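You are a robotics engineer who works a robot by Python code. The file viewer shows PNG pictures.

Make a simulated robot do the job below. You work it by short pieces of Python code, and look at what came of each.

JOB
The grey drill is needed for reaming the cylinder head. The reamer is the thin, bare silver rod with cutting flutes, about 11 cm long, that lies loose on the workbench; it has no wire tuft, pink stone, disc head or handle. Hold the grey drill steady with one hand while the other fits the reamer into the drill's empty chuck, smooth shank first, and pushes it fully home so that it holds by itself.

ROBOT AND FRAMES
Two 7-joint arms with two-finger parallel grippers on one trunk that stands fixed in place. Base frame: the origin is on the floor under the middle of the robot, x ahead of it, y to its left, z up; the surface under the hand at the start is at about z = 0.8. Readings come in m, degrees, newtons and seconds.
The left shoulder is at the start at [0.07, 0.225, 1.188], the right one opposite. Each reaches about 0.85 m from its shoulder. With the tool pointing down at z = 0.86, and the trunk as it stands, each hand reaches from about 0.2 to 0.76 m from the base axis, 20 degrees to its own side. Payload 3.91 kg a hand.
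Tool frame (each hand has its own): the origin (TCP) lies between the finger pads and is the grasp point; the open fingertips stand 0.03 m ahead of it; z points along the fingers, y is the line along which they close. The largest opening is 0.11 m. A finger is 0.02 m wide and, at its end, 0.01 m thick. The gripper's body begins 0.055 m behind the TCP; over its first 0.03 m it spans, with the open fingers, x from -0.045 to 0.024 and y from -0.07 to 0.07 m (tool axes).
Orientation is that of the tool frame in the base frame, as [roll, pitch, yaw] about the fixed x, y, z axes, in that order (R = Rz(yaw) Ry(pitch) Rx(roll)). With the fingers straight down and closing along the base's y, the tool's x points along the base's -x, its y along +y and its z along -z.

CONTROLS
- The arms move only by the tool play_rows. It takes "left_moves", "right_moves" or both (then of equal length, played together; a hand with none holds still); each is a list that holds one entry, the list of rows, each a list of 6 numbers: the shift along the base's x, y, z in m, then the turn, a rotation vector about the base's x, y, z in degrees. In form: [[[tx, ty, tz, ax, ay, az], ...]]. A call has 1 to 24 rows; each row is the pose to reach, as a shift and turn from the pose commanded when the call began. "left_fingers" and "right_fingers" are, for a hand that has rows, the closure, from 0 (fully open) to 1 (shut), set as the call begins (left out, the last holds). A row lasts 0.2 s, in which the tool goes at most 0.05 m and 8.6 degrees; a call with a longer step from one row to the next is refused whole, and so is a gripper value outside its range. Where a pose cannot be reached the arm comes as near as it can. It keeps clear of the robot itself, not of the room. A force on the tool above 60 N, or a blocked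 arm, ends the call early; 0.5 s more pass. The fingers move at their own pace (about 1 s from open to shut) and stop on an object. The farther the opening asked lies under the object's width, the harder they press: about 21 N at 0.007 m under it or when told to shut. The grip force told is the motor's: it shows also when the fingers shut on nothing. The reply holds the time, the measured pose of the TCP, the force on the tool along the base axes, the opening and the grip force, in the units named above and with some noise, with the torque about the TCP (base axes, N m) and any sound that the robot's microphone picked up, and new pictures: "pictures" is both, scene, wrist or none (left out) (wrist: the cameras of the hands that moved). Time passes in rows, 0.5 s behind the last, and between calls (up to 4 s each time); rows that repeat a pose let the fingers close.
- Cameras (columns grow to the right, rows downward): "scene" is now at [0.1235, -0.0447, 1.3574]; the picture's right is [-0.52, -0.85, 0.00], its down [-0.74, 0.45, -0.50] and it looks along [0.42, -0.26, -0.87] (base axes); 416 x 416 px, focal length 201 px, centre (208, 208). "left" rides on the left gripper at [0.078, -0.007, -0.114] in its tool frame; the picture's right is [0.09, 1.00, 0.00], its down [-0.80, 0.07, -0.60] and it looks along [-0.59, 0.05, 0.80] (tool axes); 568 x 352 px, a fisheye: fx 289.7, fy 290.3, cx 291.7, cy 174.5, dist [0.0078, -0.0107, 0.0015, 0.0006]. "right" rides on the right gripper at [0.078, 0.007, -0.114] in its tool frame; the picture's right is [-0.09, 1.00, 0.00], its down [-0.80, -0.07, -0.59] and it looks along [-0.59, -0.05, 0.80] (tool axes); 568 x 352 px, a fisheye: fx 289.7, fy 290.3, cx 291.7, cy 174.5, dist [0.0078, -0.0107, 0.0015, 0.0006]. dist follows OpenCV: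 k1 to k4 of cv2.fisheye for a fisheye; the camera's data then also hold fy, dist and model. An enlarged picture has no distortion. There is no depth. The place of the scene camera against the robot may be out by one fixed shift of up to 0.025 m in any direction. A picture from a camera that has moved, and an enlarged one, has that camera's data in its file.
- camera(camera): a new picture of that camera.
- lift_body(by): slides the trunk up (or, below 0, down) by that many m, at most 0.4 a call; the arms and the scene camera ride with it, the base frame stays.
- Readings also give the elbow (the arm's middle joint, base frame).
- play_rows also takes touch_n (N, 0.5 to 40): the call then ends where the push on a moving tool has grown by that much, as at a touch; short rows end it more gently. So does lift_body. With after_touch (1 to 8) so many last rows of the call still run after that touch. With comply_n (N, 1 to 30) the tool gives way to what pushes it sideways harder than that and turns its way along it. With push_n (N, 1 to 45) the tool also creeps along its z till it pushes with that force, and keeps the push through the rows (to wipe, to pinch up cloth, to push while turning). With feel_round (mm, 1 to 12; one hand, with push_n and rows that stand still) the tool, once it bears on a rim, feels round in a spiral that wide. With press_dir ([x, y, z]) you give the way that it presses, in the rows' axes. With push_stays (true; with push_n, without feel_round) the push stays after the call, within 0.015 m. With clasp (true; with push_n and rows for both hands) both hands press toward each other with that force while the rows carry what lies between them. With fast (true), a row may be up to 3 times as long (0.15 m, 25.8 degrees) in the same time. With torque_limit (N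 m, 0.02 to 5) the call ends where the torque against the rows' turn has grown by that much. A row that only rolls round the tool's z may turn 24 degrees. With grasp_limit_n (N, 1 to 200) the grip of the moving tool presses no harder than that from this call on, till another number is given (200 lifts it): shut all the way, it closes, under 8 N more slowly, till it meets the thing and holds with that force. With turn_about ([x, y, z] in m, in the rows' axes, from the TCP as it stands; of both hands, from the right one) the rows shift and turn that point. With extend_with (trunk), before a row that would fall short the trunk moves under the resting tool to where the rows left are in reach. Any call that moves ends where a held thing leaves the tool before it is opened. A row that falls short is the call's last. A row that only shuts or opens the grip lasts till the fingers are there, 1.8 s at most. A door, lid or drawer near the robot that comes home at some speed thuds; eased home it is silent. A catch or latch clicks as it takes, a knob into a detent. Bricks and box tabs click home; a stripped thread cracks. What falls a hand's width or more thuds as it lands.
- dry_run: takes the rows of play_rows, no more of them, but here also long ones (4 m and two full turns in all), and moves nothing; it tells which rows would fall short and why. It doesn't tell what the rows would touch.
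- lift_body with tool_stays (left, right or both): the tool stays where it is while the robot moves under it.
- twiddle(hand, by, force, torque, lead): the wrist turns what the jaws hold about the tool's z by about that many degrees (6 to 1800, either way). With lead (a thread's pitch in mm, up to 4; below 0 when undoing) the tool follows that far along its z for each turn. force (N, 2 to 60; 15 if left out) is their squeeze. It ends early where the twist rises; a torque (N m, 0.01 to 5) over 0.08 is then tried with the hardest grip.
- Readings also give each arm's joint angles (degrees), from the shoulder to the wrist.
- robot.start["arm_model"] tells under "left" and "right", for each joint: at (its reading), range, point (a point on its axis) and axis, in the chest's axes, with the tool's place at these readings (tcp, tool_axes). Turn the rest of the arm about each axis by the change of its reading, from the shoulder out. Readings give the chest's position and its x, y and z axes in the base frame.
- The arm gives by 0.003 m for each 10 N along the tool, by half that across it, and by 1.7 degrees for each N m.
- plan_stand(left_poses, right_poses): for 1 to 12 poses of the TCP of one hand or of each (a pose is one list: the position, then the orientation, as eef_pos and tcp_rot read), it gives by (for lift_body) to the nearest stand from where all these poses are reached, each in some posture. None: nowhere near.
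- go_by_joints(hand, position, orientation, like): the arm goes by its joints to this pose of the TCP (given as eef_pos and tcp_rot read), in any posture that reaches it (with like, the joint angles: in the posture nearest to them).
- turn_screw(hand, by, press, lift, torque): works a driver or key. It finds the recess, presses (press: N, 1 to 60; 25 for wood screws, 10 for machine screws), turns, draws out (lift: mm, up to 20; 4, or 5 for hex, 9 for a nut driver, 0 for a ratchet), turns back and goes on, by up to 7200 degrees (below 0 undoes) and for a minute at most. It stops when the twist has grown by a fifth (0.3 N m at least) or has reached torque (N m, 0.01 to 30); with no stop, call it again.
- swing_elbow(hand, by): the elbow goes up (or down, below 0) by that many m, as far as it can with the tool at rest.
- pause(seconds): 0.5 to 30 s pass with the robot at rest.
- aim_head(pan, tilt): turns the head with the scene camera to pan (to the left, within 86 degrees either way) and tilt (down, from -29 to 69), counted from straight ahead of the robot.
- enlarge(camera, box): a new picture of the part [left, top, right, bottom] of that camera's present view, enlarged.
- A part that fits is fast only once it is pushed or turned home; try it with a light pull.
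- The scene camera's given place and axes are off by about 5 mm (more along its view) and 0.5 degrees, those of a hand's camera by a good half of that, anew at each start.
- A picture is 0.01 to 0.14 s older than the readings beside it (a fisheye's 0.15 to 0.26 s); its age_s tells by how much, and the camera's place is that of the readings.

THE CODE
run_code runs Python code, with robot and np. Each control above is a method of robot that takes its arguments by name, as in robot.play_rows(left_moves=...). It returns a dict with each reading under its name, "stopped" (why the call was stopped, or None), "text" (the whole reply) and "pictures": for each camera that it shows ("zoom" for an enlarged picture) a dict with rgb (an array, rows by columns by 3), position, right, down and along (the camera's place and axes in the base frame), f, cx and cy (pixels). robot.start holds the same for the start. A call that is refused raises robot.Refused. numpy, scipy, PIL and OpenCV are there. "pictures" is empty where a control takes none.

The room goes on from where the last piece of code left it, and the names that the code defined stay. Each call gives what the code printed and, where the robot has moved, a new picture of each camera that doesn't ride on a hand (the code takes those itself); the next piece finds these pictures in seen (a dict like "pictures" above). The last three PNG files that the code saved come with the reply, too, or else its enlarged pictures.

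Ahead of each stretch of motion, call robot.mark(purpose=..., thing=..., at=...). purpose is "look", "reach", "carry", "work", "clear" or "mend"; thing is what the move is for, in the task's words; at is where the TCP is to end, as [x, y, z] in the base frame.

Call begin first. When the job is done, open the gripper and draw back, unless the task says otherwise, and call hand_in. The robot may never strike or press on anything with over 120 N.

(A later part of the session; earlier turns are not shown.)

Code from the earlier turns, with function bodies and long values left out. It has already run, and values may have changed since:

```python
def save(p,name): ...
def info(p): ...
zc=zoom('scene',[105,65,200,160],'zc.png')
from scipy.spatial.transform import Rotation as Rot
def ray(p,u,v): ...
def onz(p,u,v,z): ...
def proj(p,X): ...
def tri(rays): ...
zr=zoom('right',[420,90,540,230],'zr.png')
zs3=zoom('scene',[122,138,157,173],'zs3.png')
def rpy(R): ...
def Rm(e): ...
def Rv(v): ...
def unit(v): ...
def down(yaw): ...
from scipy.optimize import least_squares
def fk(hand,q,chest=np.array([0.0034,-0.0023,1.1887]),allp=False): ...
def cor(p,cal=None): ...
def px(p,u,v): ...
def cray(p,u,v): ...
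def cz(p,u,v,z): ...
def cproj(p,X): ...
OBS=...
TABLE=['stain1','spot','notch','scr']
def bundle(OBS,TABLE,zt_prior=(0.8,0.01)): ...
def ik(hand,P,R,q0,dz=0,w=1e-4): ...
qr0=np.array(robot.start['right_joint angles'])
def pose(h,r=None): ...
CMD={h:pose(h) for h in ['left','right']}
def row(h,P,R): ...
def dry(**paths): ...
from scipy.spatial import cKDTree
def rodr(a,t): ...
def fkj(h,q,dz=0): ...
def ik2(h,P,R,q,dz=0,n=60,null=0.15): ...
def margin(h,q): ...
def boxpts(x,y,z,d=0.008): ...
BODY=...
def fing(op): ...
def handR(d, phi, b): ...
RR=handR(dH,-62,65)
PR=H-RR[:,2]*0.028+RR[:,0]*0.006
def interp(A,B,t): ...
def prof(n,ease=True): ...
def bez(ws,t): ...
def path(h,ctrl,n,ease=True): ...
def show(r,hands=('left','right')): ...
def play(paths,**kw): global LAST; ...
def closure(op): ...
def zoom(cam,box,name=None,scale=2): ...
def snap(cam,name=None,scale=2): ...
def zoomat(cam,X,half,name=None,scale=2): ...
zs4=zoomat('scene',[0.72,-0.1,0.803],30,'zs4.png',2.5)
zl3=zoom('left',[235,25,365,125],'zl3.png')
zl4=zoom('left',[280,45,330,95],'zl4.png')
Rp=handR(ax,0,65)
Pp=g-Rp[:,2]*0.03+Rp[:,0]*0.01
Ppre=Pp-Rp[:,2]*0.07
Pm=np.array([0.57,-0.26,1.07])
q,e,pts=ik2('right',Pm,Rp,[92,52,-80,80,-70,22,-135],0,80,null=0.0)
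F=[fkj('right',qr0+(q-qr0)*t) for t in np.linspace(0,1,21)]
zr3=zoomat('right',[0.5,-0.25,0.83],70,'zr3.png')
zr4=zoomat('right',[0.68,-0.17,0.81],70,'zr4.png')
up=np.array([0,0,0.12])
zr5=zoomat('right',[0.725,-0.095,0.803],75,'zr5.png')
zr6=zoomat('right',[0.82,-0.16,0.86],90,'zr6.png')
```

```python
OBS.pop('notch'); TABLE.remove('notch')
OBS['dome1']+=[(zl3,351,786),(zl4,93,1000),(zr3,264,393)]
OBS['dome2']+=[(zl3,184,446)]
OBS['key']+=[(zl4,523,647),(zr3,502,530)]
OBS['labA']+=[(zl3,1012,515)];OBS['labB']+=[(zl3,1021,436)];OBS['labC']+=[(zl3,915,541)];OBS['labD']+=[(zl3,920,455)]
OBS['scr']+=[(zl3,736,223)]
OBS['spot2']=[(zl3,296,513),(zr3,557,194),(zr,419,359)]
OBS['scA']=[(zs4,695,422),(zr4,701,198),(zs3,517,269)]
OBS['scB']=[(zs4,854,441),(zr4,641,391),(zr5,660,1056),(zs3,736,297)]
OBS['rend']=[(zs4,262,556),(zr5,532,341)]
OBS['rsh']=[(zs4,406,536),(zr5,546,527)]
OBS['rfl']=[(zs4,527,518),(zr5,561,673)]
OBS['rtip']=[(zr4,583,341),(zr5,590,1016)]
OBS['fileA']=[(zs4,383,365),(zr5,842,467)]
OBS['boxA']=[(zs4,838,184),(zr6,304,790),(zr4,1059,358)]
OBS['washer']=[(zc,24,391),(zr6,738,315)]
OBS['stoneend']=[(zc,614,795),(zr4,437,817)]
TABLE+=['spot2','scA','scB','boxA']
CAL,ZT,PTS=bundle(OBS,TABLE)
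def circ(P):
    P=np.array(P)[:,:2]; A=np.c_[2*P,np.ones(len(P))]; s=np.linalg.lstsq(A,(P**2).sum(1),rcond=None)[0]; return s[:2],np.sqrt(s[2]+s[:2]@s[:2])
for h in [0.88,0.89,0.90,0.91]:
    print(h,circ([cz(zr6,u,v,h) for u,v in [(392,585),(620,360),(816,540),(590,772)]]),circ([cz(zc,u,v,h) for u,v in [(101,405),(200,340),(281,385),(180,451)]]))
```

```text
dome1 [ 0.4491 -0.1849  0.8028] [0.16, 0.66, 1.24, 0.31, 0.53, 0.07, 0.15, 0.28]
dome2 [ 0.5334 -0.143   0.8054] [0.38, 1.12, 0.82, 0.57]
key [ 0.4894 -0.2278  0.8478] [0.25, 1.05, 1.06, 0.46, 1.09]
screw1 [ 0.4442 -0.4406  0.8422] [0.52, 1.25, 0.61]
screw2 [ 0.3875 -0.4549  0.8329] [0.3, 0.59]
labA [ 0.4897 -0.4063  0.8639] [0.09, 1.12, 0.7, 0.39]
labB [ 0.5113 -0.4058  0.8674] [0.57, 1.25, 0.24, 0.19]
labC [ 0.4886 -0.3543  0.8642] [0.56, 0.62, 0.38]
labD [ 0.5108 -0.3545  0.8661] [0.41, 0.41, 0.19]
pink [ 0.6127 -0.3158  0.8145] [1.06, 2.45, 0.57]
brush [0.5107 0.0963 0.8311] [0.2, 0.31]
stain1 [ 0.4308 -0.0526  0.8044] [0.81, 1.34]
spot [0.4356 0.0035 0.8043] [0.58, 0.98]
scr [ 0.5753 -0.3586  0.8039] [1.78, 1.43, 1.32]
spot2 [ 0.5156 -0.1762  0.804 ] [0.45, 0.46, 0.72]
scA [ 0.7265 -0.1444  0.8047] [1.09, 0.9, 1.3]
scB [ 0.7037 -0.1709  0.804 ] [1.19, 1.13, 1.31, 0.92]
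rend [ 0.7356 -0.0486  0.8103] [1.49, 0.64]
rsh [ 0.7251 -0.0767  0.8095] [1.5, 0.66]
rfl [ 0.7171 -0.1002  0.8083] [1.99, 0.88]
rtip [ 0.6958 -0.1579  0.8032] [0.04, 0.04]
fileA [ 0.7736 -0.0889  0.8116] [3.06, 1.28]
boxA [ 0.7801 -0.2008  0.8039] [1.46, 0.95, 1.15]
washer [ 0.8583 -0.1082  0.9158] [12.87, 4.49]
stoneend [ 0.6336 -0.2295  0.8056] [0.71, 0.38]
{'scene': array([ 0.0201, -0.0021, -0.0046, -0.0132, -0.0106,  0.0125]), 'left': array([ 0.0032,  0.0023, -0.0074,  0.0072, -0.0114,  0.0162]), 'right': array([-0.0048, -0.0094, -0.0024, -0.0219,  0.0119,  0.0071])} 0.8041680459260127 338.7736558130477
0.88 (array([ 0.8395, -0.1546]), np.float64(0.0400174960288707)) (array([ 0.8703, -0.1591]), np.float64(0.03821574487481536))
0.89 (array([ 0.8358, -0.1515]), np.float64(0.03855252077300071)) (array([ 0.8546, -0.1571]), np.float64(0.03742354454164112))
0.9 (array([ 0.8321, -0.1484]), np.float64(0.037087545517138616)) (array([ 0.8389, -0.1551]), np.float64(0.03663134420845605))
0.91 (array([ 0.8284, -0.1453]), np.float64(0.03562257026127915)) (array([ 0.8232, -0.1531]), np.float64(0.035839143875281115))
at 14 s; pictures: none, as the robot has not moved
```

```python
OBS.pop('washer')
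STAND={}
def skey(p): return (p['cam'],)+tuple(np.round(p['position'],4))
def cor(p,cal=None,st=None):
    c=(cal or CAL)[p['cam']]+(STAND if st is None else st).get(skey(p),0)
    A=np.array([p['right'],p['down'],p['along']]).T
    U,_,V=np.linalg.svd(A); A=U@V
    q=dict(p); q['position']=np.array(p['position'])+A@c[:3]
    B=A@Rot.from_rotvec(c[3:]).as_matrix()
    q['right'],q['down'],q['along']=B.T
    return q
def bundle(OBS,TABLE,zt_prior=(0.8,0.003),verbose=True):
    names=list(OBS); keys=sorted({skey(o[0]) for n in names for o in OBS[n]})
    rep={skey(o[0]):o[0] for n in names for o in OBS[n]}
    loc={}
    for n in names:
        loc[n]=[]
        for p,u,v in OBS[n]:
            q=dict(p,right=[1,0,0],down=[0,1,0],along=[0,0,1]); loc[n].append((skey(p),ray(q,*px(p,u,v))[1]))
    def unpack(x): return {'scene':x[:6],'left':x[6:12],'right':x[12:18]},x[18],{k:x[19+6*i:25+6*i] for i,k in enumerate(keys)}
    out={}
    def res(x,vb=False):
        cal,zt,st=unpack(x); r=[]; C={}
        for k in keys:
            q=cor(rep[k],cal,st); C[k]=(q['position'],np.array([q['right'],q['down'],q['along']]).T)
        for n in names:
            rays=[(C[k][0],C[k][1]@d) for k,d in loc[n]]; X=tri(rays)[0]
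            sg=[0.00005+0.0006*np.linalg.norm(X-o) for o,d in rays]
            A=np.zeros((3,3));b=np.zeros(3)
            for (o,d),s in zip(rays,sg):
                M=(np.eye(3)-np.outer(d,d))/s**2;A+=M;b+=M@o
            if n in TABLE: A[2,2]+=1/0.0003**2; b[2]+=zt/0.0003**2
            X=np.linalg.solve(A,b); out[n]=X; rr=[]
            for (o,d),s in zip(rays,sg):
                e=(X-o)-d*((X-o)@d); r+=list(e/s); rr.append(float(round(1000*np.linalg.norm(e),2)))
            if n in TABLE: r.append((X[2]-zt)/0.0003)
            if vb: print(n,X,rr)
        r+=list(cal['scene'][:3]/0.015)+list(cal['scene'][3:]/0.009)
        for h in ['left','right']: r+=list(cal[h][:3]/0.003)+list(cal[h][3:]/0.005)
        for k in keys: r+=list(st[k][:3]/0.0007)+list(st[k][3:]/0.0015)
        r.append((zt-zt_prior[0])/zt_prior[1])
        return np.array(r)
    x0=np.zeros(19+6*len(keys)); x0[18]=0.8
    s=least_squares(res,x0,x_scale=0.001,max_nfev=8)
    res(s.x,verbose); cal,zt,st=unpack(s.x); print(cal,zt,s.cost)
    for k in keys: print(k[0],np.array(k[1:]),st[k]*1000)
    return cal,zt,dict(out),st
CAL,ZT,PTS,STAND=bundle(OBS,TABLE)
for h in [0.89,0.90,0.91]:
    print(h,circ([cz(zr6,u,v,h) for u,v in [(392,585),(620,360),(816,540),(590,772)]]),circ([cz(zc,u,v,h) for u,v in [(101,405),(200,340),(281,385),(180,451)]]))
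```

```text
dome1 [ 0.4503 -0.1861  0.8004] [0.12, 0.38, 0.28, 0.16, 0.32, 0.14, 0.2, 0.19]
dome2 [ 0.5343 -0.1446  0.8007] [0.12, 0.26, 0.4, 0.02]
key [ 0.4911 -0.229   0.8447] [0.08, 0.16, 0.03, 0.17, 0.06]
screw1 [ 0.4472 -0.4393  0.8417] [0.06, 0.24, 0.21]
screw2 [ 0.3902 -0.4533  0.8352] [0.0, 0.0]
labA [ 0.4929 -0.4053  0.8619] [0.26, 0.17, 0.4, 0.41]
labB [ 0.5145 -0.4048  0.8651] [0.14, 0.39, 0.14, 0.23]
labC [ 0.4916 -0.3539  0.8618] [0.54, 0.35, 0.22]
labD [ 0.5136 -0.354   0.8636] [0.2, 0.08, 0.06]
pink [ 0.6149 -0.3162  0.8099] [0.41, 0.77, 0.91]
brush [0.5251 0.1006 0.8006] [0.31, 0.67]
stain1 [ 0.4308 -0.0555  0.8001] [0.41, 0.9]
spot [0.4349 0.0004 0.8   ] [0.12, 0.29]
scr [ 0.5774 -0.3589  0.7998] [0.76, 0.79, 0.89]
spot2 [ 0.5168 -0.1774  0.8001] [0.18, 0.1, 0.09]
scA [ 0.7282 -0.1442  0.8   ] [0.27, 0.11, 0.32]
scB [ 0.7047 -0.1716  0.7999] [0.12, 0.14, 0.08, 0.21]
rend [ 0.7358 -0.0501  0.8023] [0.07, 0.01]
rsh [ 0.7253 -0.0785  0.8025] [0.39, 0.09]
rfl [ 0.7173 -0.102   0.8022] [0.07, 0.02]
rtip [ 0.6968 -0.159   0.8032] [0.05, 0.04]
fileA [ 0.7741 -0.0905  0.8048] [0.89, 0.19]
boxA [ 0.7809 -0.2013  0.8001] [0.53, 0.12, 0.02]
stoneend [ 0.6352 -0.23    0.8018] [0.17, 0.06]
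{'scene': array([ 0.0152,  0.0059,  0.0048,  0.0003, -0.0023, -0.0023]), 'left': array([ 0.0002,  0.0011, -0.0024,  0.0109, -0.0071,  0.0068]), 'right': array([0.0013, 0.0001, 0.0029, 0.0023, 0.0003, 0.0028])} 0.7999943406467978 33.905258785115706
left [ 0.2974 -0.0066  1.175 ] [-0.1357 -0.2345  0.1095  0.8132 -1.4667  0.4262]
left [0.544  0.2213 1.2341] [ 0.1486  0.2939 -0.2392  0.1705  0.8284  0.1878]
right [ 0.3186 -0.4601  1.1733] [ 0.0351 -0.0453  0.4887 -0.0265 -0.2177  0.485 ]
right [ 0.5845 -0.2418  1.2058] [ 0.2903 -0.0822 -0.4132  0.4008  0.755  -0.3485]
right [ 0.7388 -0.0802  1.1525] [-0.2564  0.1312  0.0829 -0.1662 -0.5078  0.116 ]
scene [ 0.1235 -0.0447  1.3574] [ 0.0149 -0.0088  0.0409  0.1836 -0.0759  0.0107]
scene [ 0.1235 -0.043   1.3578] [ 0.0183  0.0216 -0.0303 -0.1742  0.0119 -0.0759]
0.89 (array([ 0.8341, -0.1544]), np.float64(0.03755816612946954)) (array([ 0.8466, -0.153 ]), np.float64(0.03707118620785457))
0.9 (array([ 0.8305, -0.1516]), np.float64(0.03611122786493182)) (array([ 0.8307, -0.1509]), np.float64(0.036265729368920474))
0.91 (array([ 0.8268, -0.1487]), np.float64(0.03466428960040175)) (array([ 0.8147, -0.1488]), np.float64(0.03546027252999527))
at 14 s; pictures: none, as the robot has not moved
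```

```python
SE=PTS['rend'].copy(); ax=PTS['rend']-PTS['rtip']; ax[2]=0; ax=unit(ax)
Rp=handR(ax,0,65); g=SE-ax*0.022; g[2]=0.8; Pp=g-Rp[:,2]*0.03+Rp[:,0]*0.01
robot.mark(purpose='reach',thing='reamer',at=[float(a) for a in Pp])
r=robot.lift_body(by=-0.12); LAST=r
for h in CMD: CMD[h]=(CMD[h][0]-up,CMD[h][1])
show(r)
R3=snap('right','R3.png')
zr7=zoomat('right',SE-ax*0.03,75,'zr7.png')
zs7=zoomat('scene',[0.72,-0.09,0.85],32,'zs7.png',2.5)
print([cproj(zr7,PTS[k]) for k in ['rend','rsh','rfl']])
```

```text
t 15.8 stopped None chest [0.0047, 0.0016, 1.0682]
left [0.4887, 0.1322, 1.0261] [132.3, -14.1, 2.0] F [-0.2, 0.2, -0.5] T [0.03, -0.01, 0.0] op 0.0317 0.0 q [105.6, 66.2, -82.5, 111.7, -58.0, 32.7, -29.4] el [0.2047, 0.4891, 1.1068]
   err mm [-0.9535  0.6536  2.9414] deg [ 0.2027 -0.037  -0.1737]
right [0.7235, -0.0994, 0.8953] [-180.0, -25.0, 70.0] F [0.0, -0.2, 0.1] T [0.01, 0.01, 0.01] op 0.0218 0.0 q [101.9, 0.5, -129.1, 21.8, -58.2, 57.1, -119.7] el [0.3657, -0.2124, 1.1208]
   err mm [0.901  0.5253 0.443 ] deg [-0.      0.      0.1347]
[array([553.2441, 329.5262]), array([574.9476, 611.455 ]), array([598.309 , 830.3711])]
at 16 s; pictures: scene, R3.png, zr7.png, zs7.png
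```

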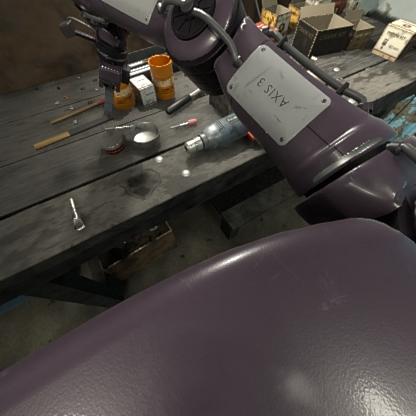

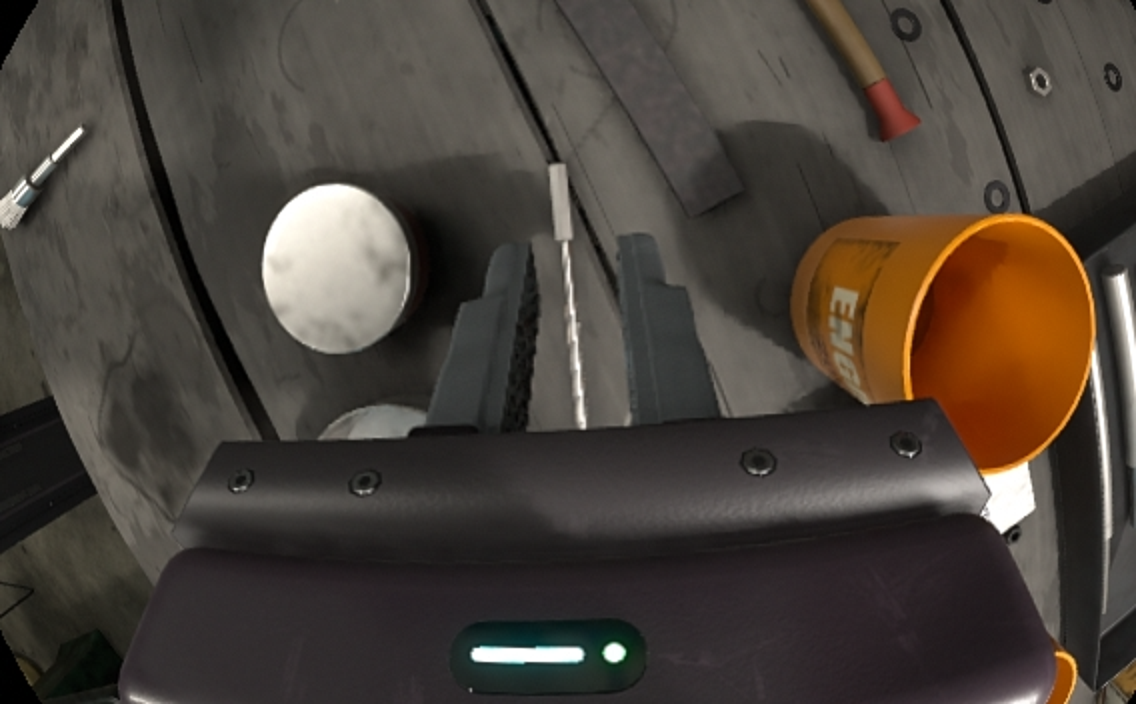

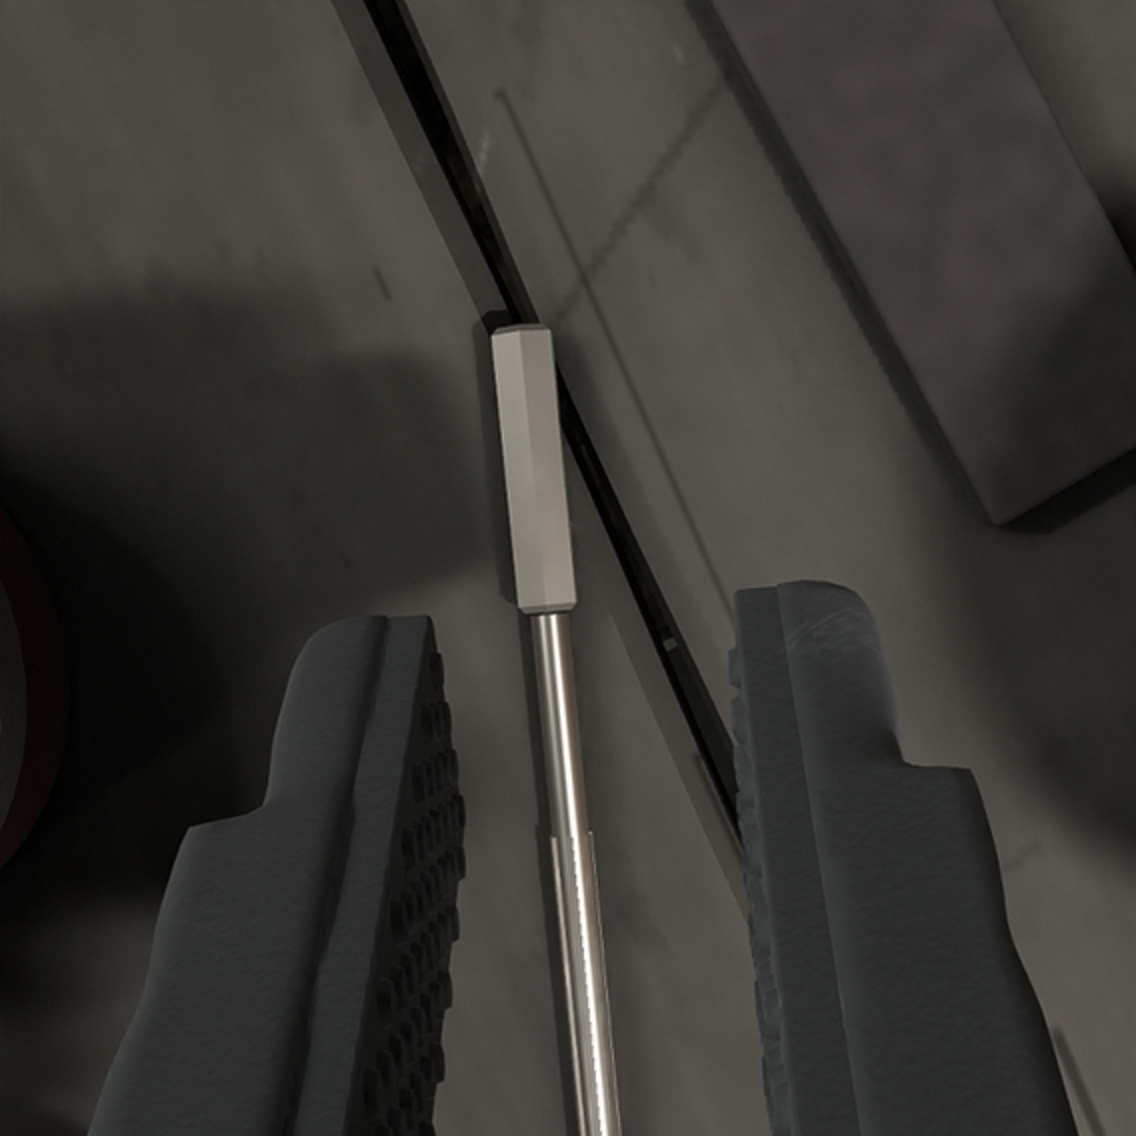

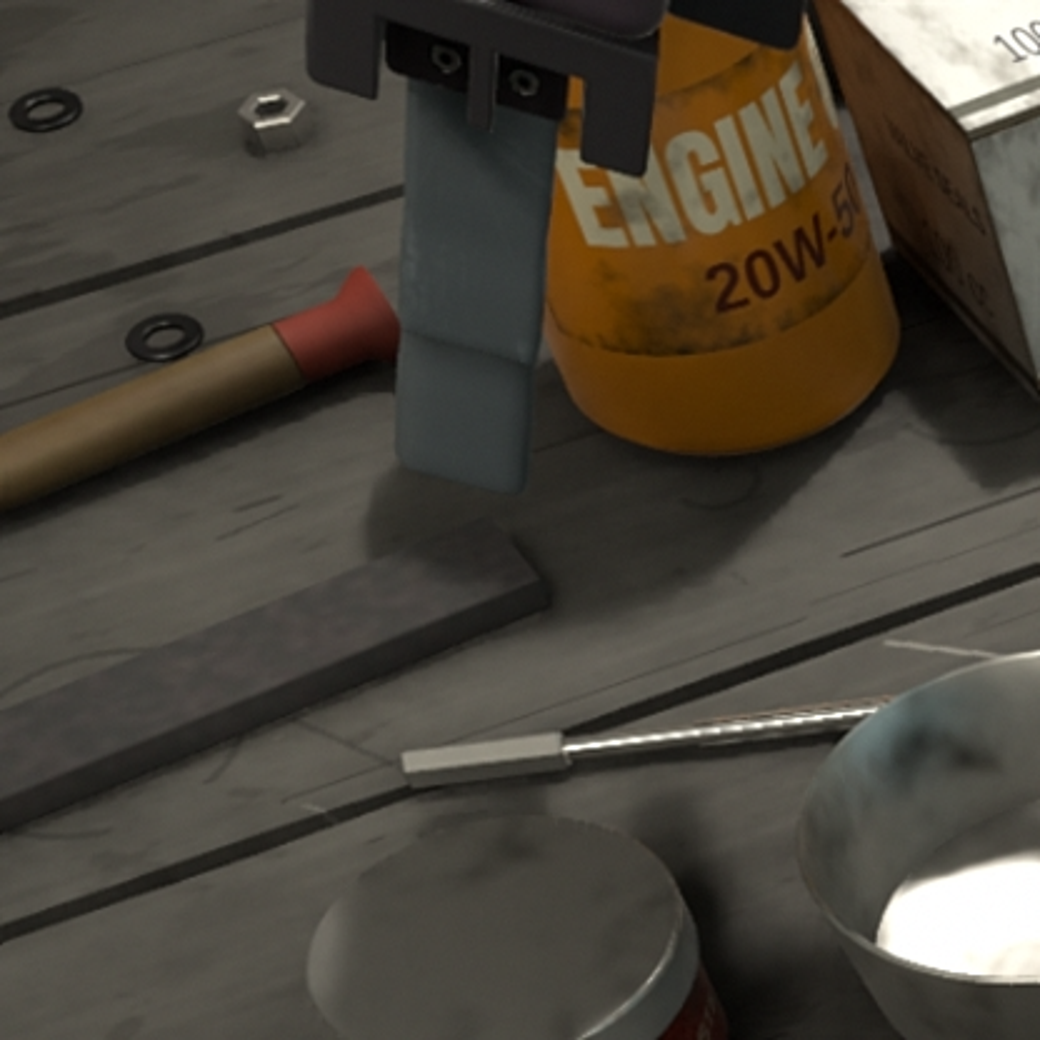

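```python
P,R=pose('right')
print('cam in tool',R.T@(zr7['position']-P),R.T@zr7['along'],R.T@zr7['right'])
for sy in (-1,1):
    print('finger corner pred',cproj(zr7,P+R@[0.01,sy*0.0109,0.03]),cproj(zr7,P+R@[-0.01,sy*0.0109,0.03]))
print('scene finger corners',cproj(zs7,P+R@[0.01,0.015,0.03]),cproj(zs7,P+R@[-0.01,0.015,0.03]),cproj(zs7,P+R@[0.01,-0.015,0.03]),cproj(zs7,P+R@[-0.01,-0.015,0.03]))
for nm,a,b in [('end',(521,326),(403,768)),('sh',(548,612),(566,750)),('fl',(572,834),(700,736))]:
    print(nm,cz(zr7,*a,0.8032),cz(zs7,*b,0.8032),tri([cray(zr7,*a),cray(zs7,*b)]))
print(R)
```

```text
cam in tool [ 0.0795  0.0061 -0.1148] [-0.5932 -0.0523  0.8033] [-0.0872  0.9961  0.0005]
finger corner pred [454.9222 611.724 ] [487.35   829.4792]
finger corner pred [734.712  588.4707] [747.4527 809.3603]
scene finger corners [404.3949 351.116 ] [527.4911 383.4979] [394.8916 453.6514] [521.2362 485.2379]
end [ 0.7328 -0.0484  0.8032] [ 0.7361 -0.0501  0.8032] (array([ 0.7328, -0.0494,  0.8056]), [0.0007174092457096927, 0.0007174092457097091])
sh [ 0.7225 -0.0773  0.8032] [ 0.7249 -0.0789  0.8032] (array([ 0.7226, -0.0781,  0.8048]), [0.0007065574793667449, 0.0007065574793667313])
fl [ 0.7145 -0.1011  0.8032] [ 0.7153 -0.1026  0.8032] (array([ 0.7145, -0.1018,  0.8037]), [0.0007451254877449693, 0.0007451254877449673])
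[[ 0.31    0.9397  0.1445]
 [ 0.8517 -0.342   0.3971]
 [ 0.4226 -0.     -0.9063]]
at 16 s; pictures: none, as the robot has not moved
```

```python
SE=np.array([0.734,-0.0492,0.8032]); ax=unit([0.335,0.942,0])
Rp=handR(ax,0,65); g=SE-ax*0.022; g[2]=0.8; Pp=g-Rp[:,2]*0.03+Rp[:,0]*0.01
offR=np.array([0.001,0.0005,0.0004])
r=play({'right':path('right',[(Pp-offR+[0,0,0.007],Rp)],6)})
zr8=zoomat('right',SE-ax*0.015,55,'zr8.png')
zs8=zoomat('scene',[0.725,-0.08,0.82],22,'zs8.png',2.5)
```

```text
t 18.2 stopped None chest [0.005, 0.0017, 1.0682]
right [0.7249, -0.0759, 0.8376] [-179.8, -24.9, 70.4] F [0.8, 0.2, 0.3] T [0.0, 0.0, 0.0] op 0.0218 0.1 q [96.0, -1.7, -128.2, 20.5, -52.7, 53.4, -116.5] el [0.3687, -0.1997, 1.0857]
   err mm [ 0.4829 -2.0653 -0.4154] deg [-0.0334  0.2044  0.0611]
  | right joints allow a turn about the tool's z of: [290.0, -90.0]
at 18 s; pictures: scene, zr8.png, zs8.png
```

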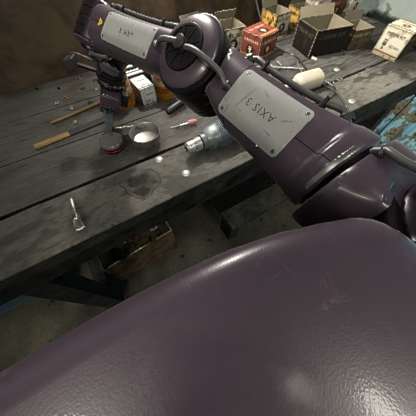

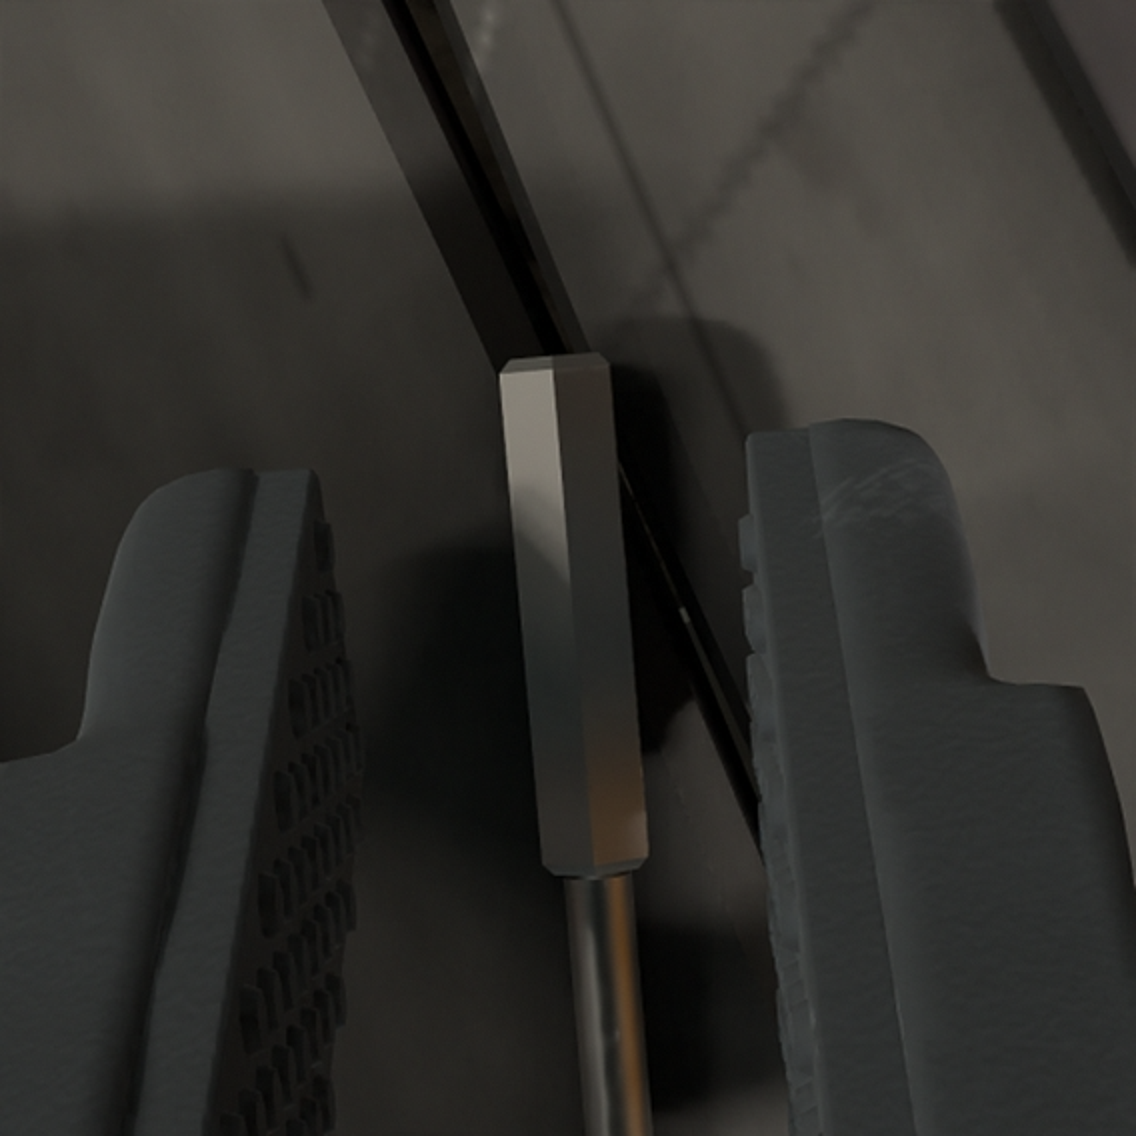

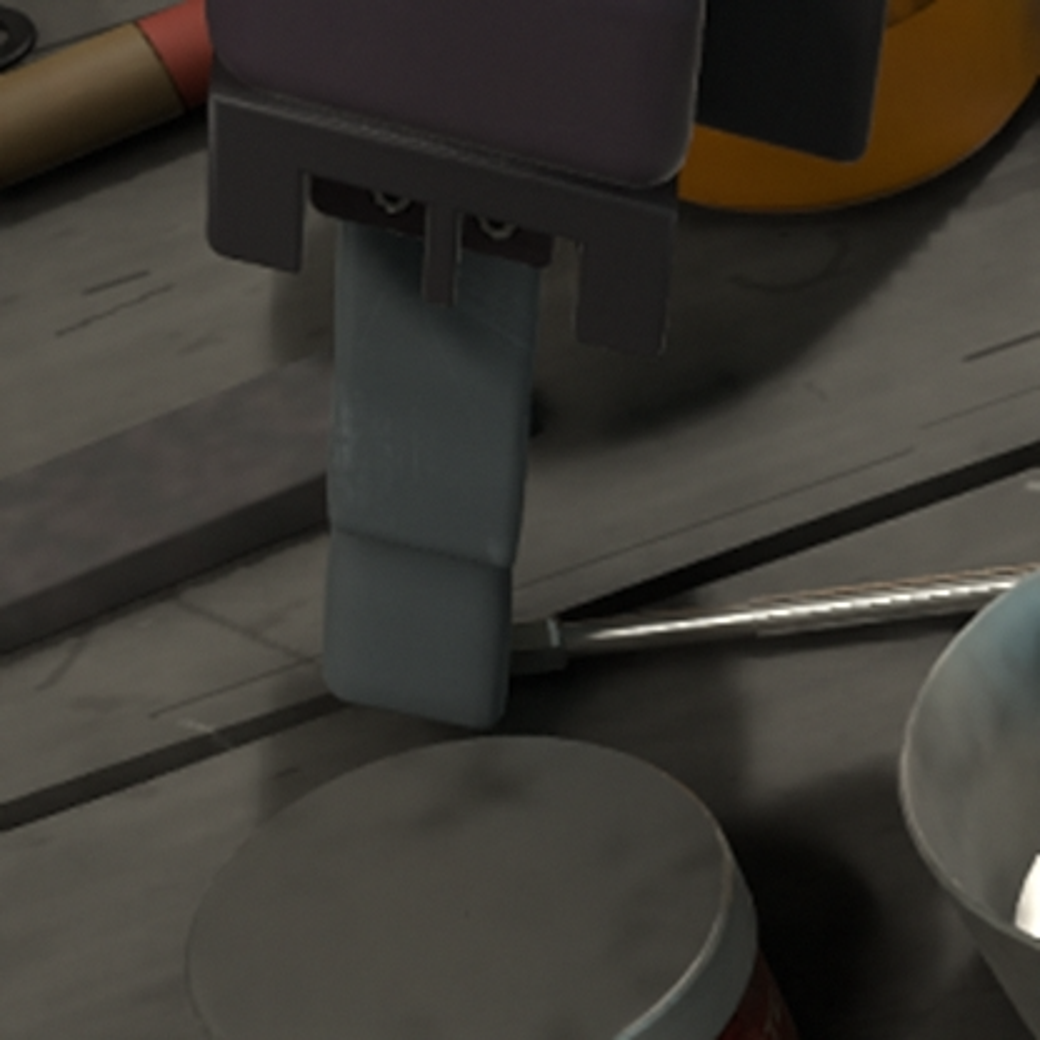

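```python
P0=CMD['right'][0]; sh=Rp[:,1]*0.0012+ax*0.001
ws=[(P0+sh*min(1,(i+1)/2)-[0,0,d],Rp) for i,d in enumerate([0.002,0.004,0.005,0.006,0.007,0.008,0.009,0.010,0.011])]
r=play({'right':ws},touch_n=2.5)
zr9=zoomat('right',SE-ax*0.015,55,'zr9.png')
```

```text
t 20.1 stopped stopped in row 7 (right hand): the force on the tool changed by as much as was asked; the commanded pose now lies on the row's line, as far along as the tool got chest [0.005, 0.0018, 1.0681]
right [0.7252, -0.0744, 0.8322] [-179.8, -24.9, 70.4] F [0.2, 0.0, 0.5] T [0.0, 0.02, 0.01] op 0.0218 0.0 q [95.2, -2.2, -129.4, 19.7, -51.0, 54.1, -115.3] el [0.368, -0.1968, 1.0797]
   err mm [0. 0. 0.] deg [0. 0. 0.]
  | right joints allow a turn about the tool's z of: [290.0, -80.0]
  | stopped in row 7 (right hand): the force on the tool changed by as much as was asked; the commanded pose now lies on the row's line, as far along as the tool got
at 20 s; pictures: scene, zr9.png
```

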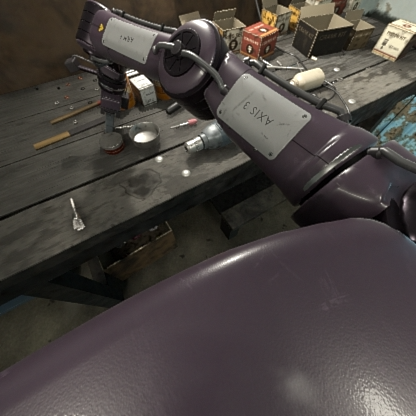

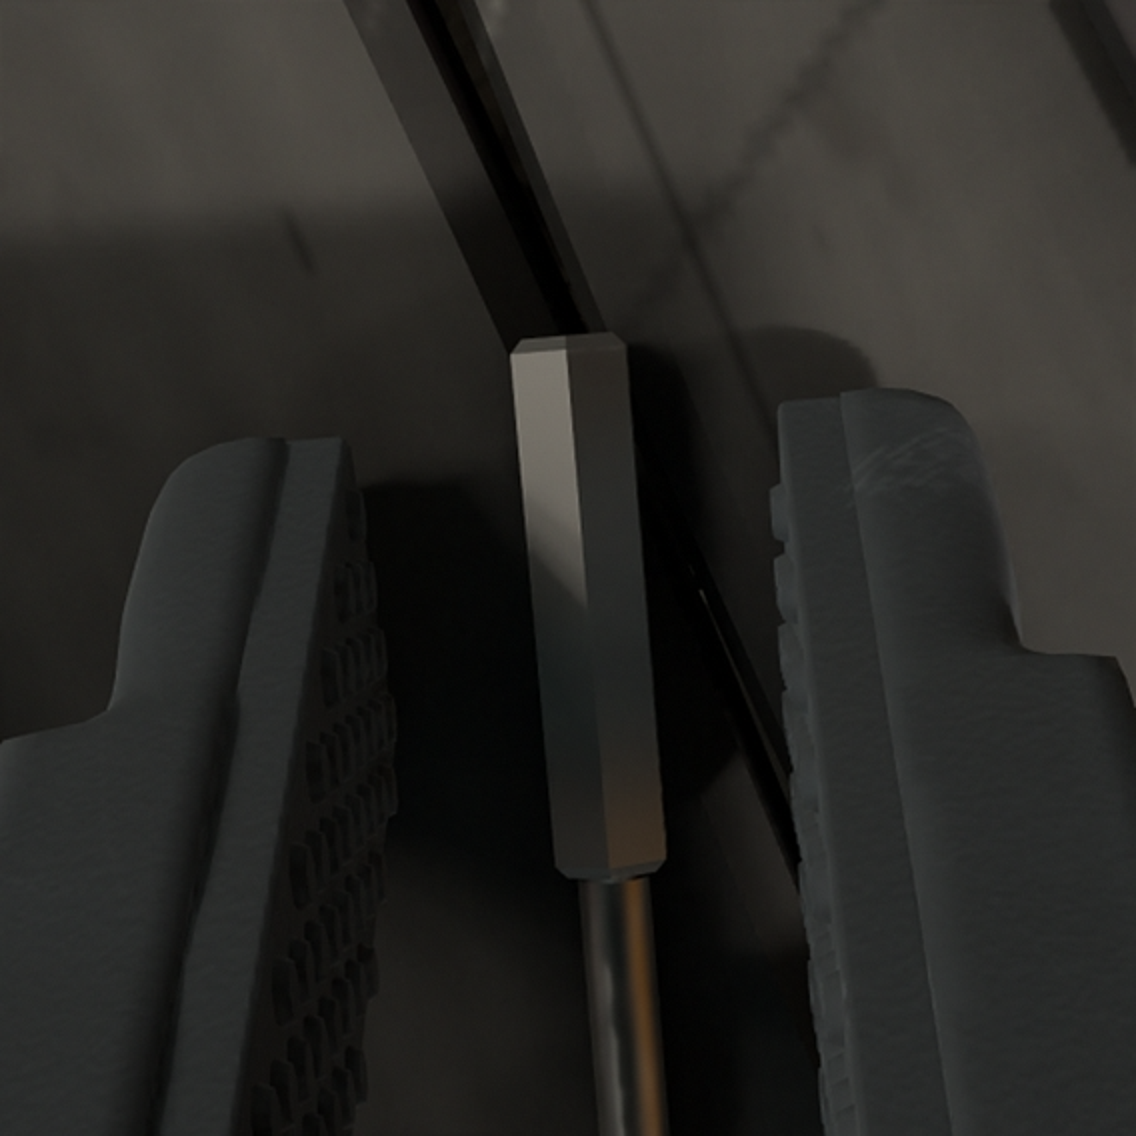

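```python
r=play({'right':[CMD['right']]},right_fingers=1.0)
zr10=zoomat('right',SE-ax*0.015,55,'zr10.png')
zs10=zoomat('scene',[0.725,-0.08,0.82],22,'zs10.png',2.5)
```

```text
t 21.1 stopped None chest [0.005, 0.0018, 1.0682]
right [0.7257, -0.074, 0.8322] [-179.7, -24.8, 70.4] F [-0.4, -0.1, -0.1] T [0.02, -0.01, 0.02] op 0.0064 21.1 q [95.0, -2.6, -130.3, 19.2, -50.4, 54.9, -114.7] el [0.3682, -0.1949, 1.083]
   err mm [0.5 0.4 0. ] deg [-0.0638  0.119   0.042 ]
  | right joints allow a turn about the tool's z of: [290.0, -80.0]
at 21 s; pictures: scene, zr10.png, zs10.png
```

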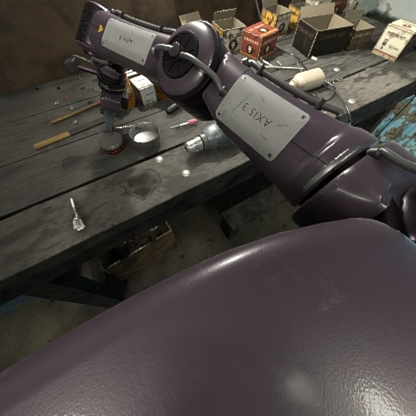

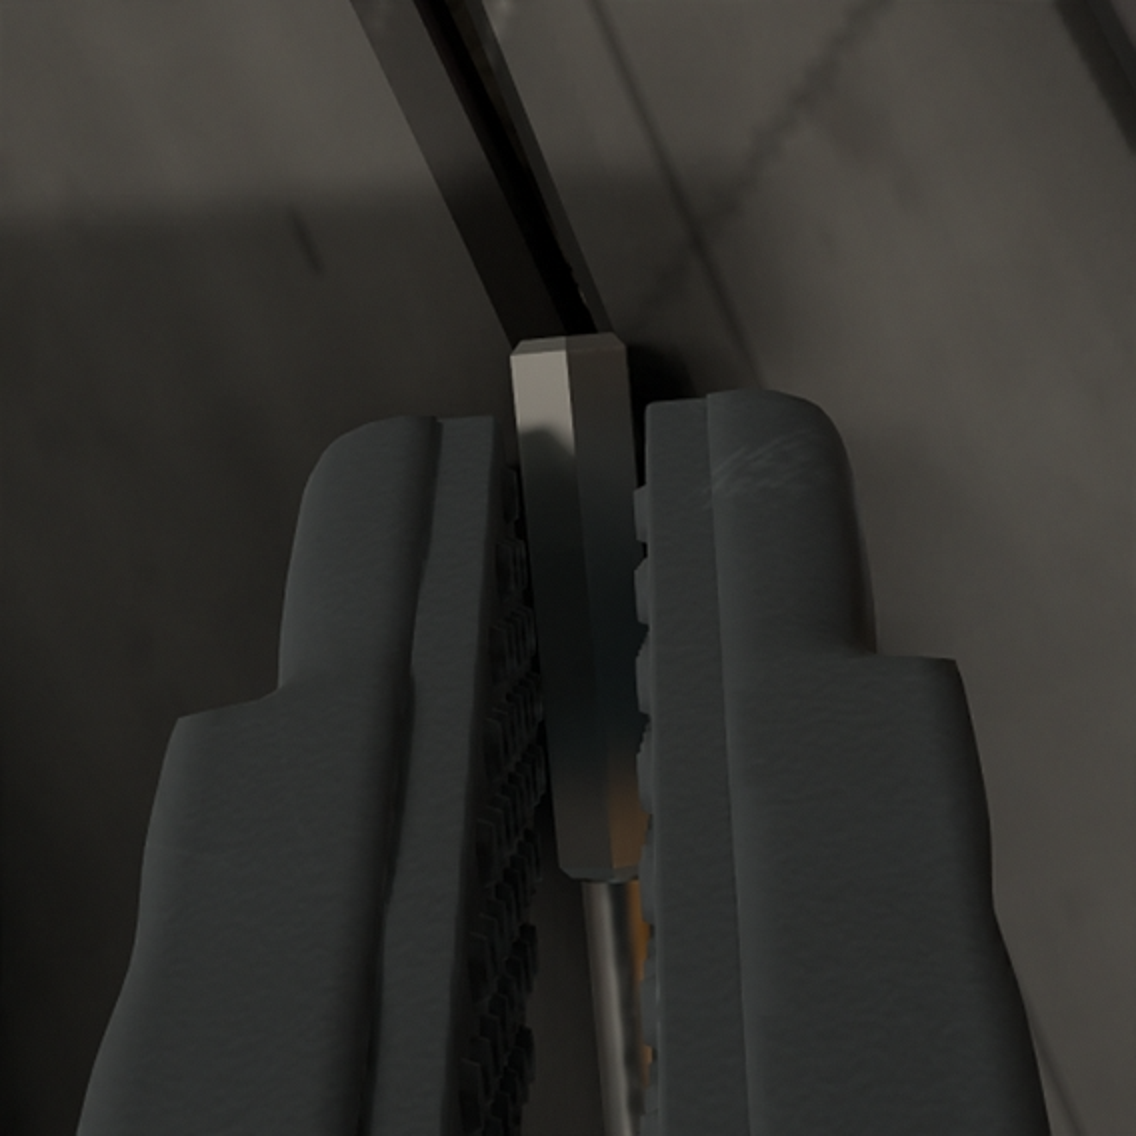

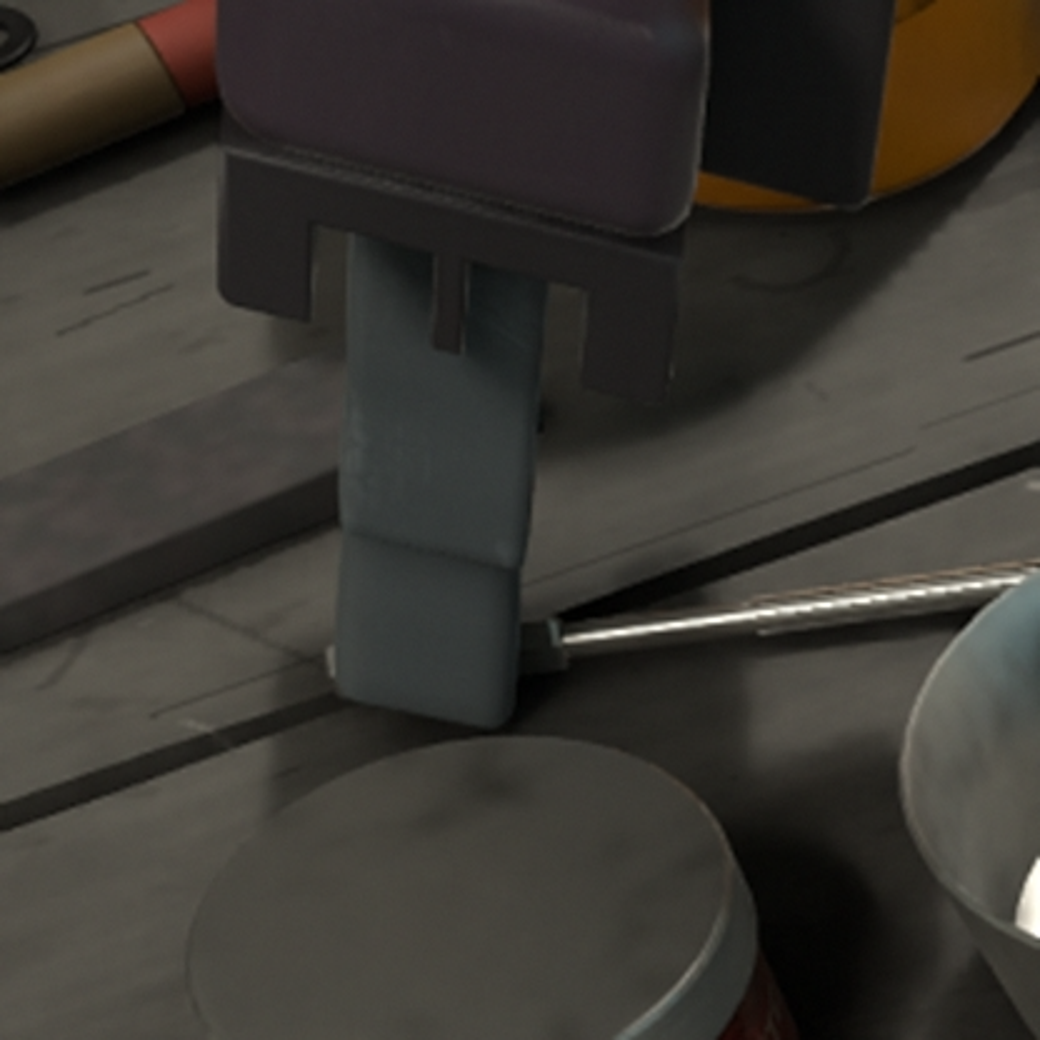

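```python
robot.mark(purpose='carry',thing='reamer',at=[float(a) for a in PR])
P0,R0_=CMD['right']
r=play({'right':path('right',[(P0+[-0.002,0,0.03],R0_),(P0+[-0.012,0,0.06],R0_)],6)})
P,R=pose('right')
zr11=zoomat('right',P+R@[-0.003,0,0.03],55,'zr11.png')
zs11=zoomat('scene',P+[-0.01,-0.03,-0.02],28,'zs11.png',2.5)
```

```text
t 22.7 stopped None chest [0.005, 0.0017, 1.0682]
right [0.7137, -0.0741, 0.891] [-179.7, -24.7, 70.5] F [-0.3, -0.4, -0.3] T [-0.05, -0.02, -0.01] op 0.0064 20.8 q [103.2, 2.0, -123.6, 28.6, -59.1, 50.6, -117.9] el [0.3658, -0.2212, 1.1228]
   err mm [ 0.5  0.3 -1.2] deg [-0.1581  0.1525  0.1419]
  | right joints allow a turn about the tool's z of: [300.0, -90.0]
at 23 s; pictures: scene, zr11.png, zs11.png
```

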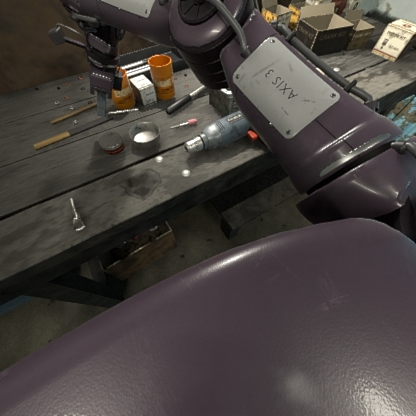

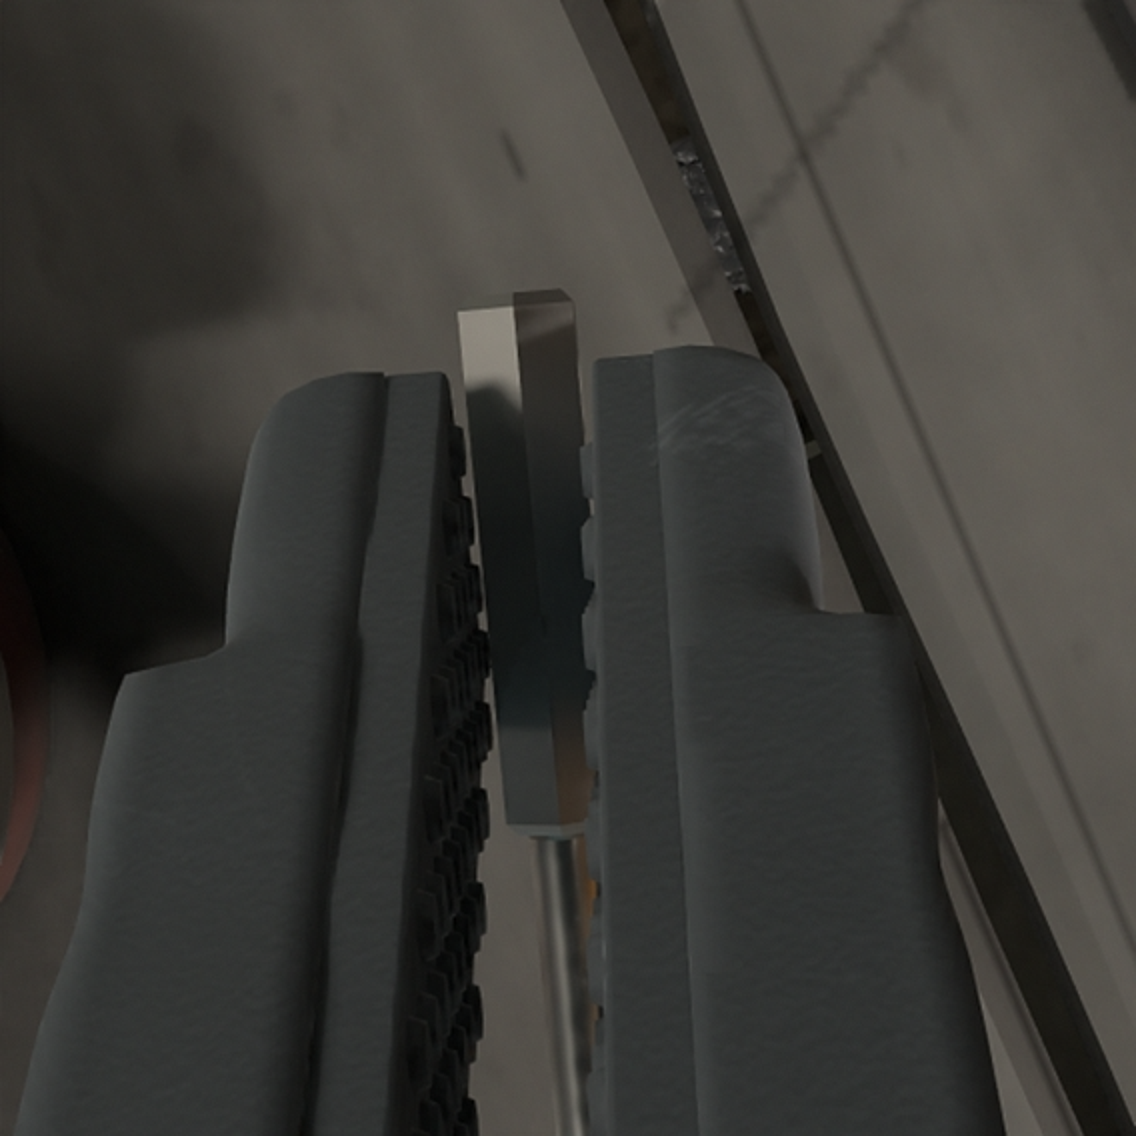

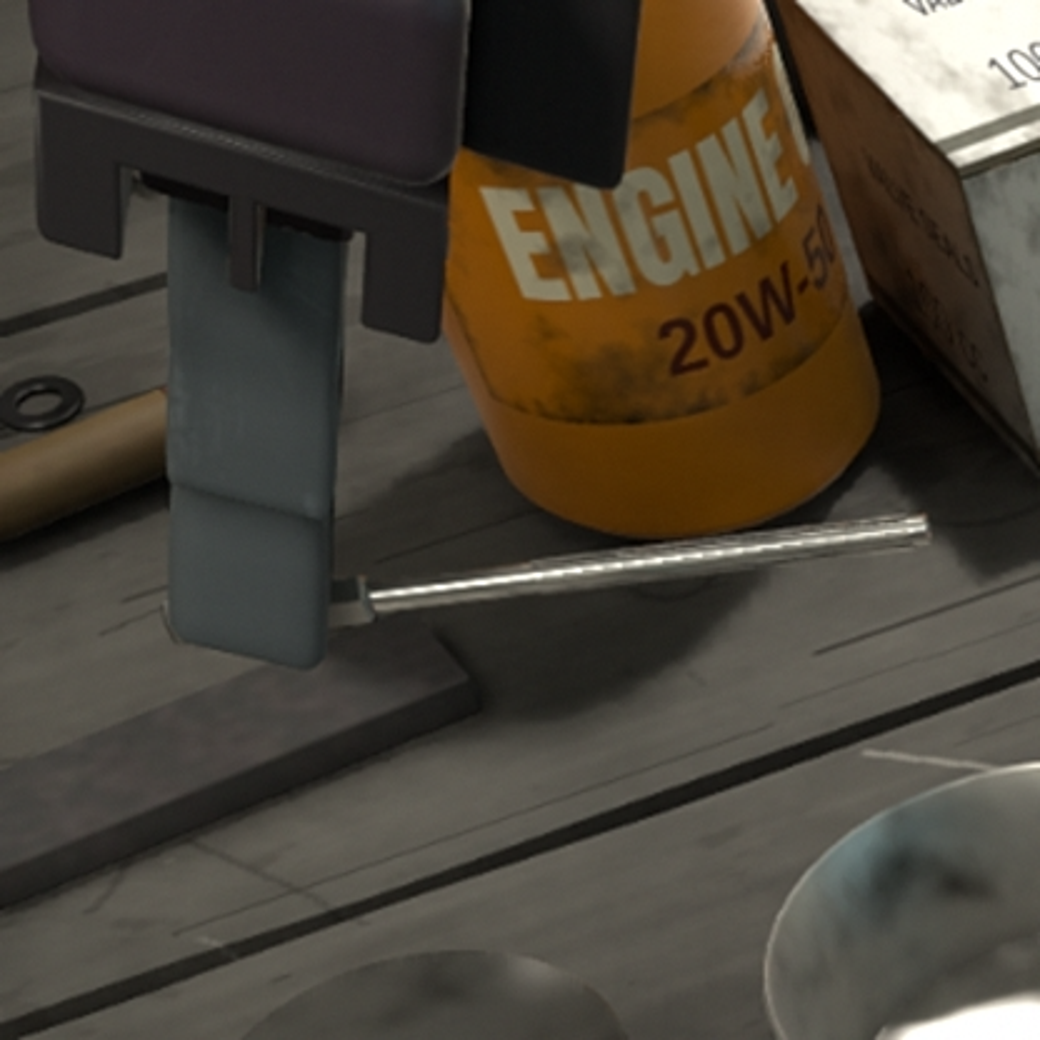

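```python
Pg=np.array([0.7257,-0.074,0.8322]); Rg=Rm([-179.7,-24.8,70.4])
endR=Rg.T@(SE-Pg); endR[1]=0; dirR=Rg.T@ax; dirR[1]=0; dirR=unit(dirR); print(endR,dirR)
ROD=np.array([endR-dirR*s for s in np.linspace(0,0.115,12)])
def cyl_clear(X,c,rad,top):
    dr=np.linalg.norm(X[:,:2]-c,axis=1)-rad; dz=X[:,2]-top
    return np.where((dr>0)&(dz>0),np.hypot(dr,dz),np.maximum(dr,dz)).min()
P0,R0_=CMD['right']
mid=interp((P0,R0_),(PR,RR),0.3)
ws=path('right',[(P0+[-0.06,0,0.08],mid[1]),(PR,RR)],24)
Pl,Rl=pose('left'); tl=cKDTree(np.vstack([BODY,fing(.032)])@Rl.T+Pl)
for P,R in ws[::3]+ws[-1:]:
    X=np.vstack([BODY,fing(.0064),ROD])@R.T+P
    print(P,'can %.3f'%cyl_clear(X,[0.8306,-0.151],0.037,0.9),'zmin %.3f'%X[:,2].min(),'left %.3f'%tl.query(X)[0].min())
print(row('right',PR,RR), dry(right=ws))
print(max(np.degrees(Rot.from_matrix(b[1]@a[1].T).magnitude()) for a,b in zip(ws[:-1],ws[1:])))
```

```text
[0.0116 0.     0.0373] [0.9078 0.     0.4194]
[ 0.7108 -0.0744  0.8954] can 0.046 zmin 0.864 left 0.204
[ 0.6944 -0.0743  0.9141] can 0.072 zmin 0.879 left 0.196
[ 0.6752 -0.074   0.9315] can 0.096 zmin 0.893 left 0.191
[ 0.6539 -0.0735  0.9466] can 0.119 zmin 0.908 left 0.179
[ 0.6305 -0.0729  0.9592] can 0.152 zmin 0.924 left 0.160
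[ 0.6051 -0.0721  0.9695] can 0.188 zmin 0.936 left 0.145
[ 0.5776 -0.0711  0.9774] can 0.215 zmin 0.946 left 0.137
[ 0.5481 -0.0699  0.9829] can 0.240 zmin 0.953 left 0.103
[ 0.5346 -0.0693  0.9845] can 0.251 zmin 0.953 left 0.092
[-0.1785874634815613, 0.005088278672855245, 0.09230115122968918, 62.119117181301554, 42.02337859495247, -103.42873249538827] every row is in reach
7.554054277147156
at 23 s; pictures: scene
```

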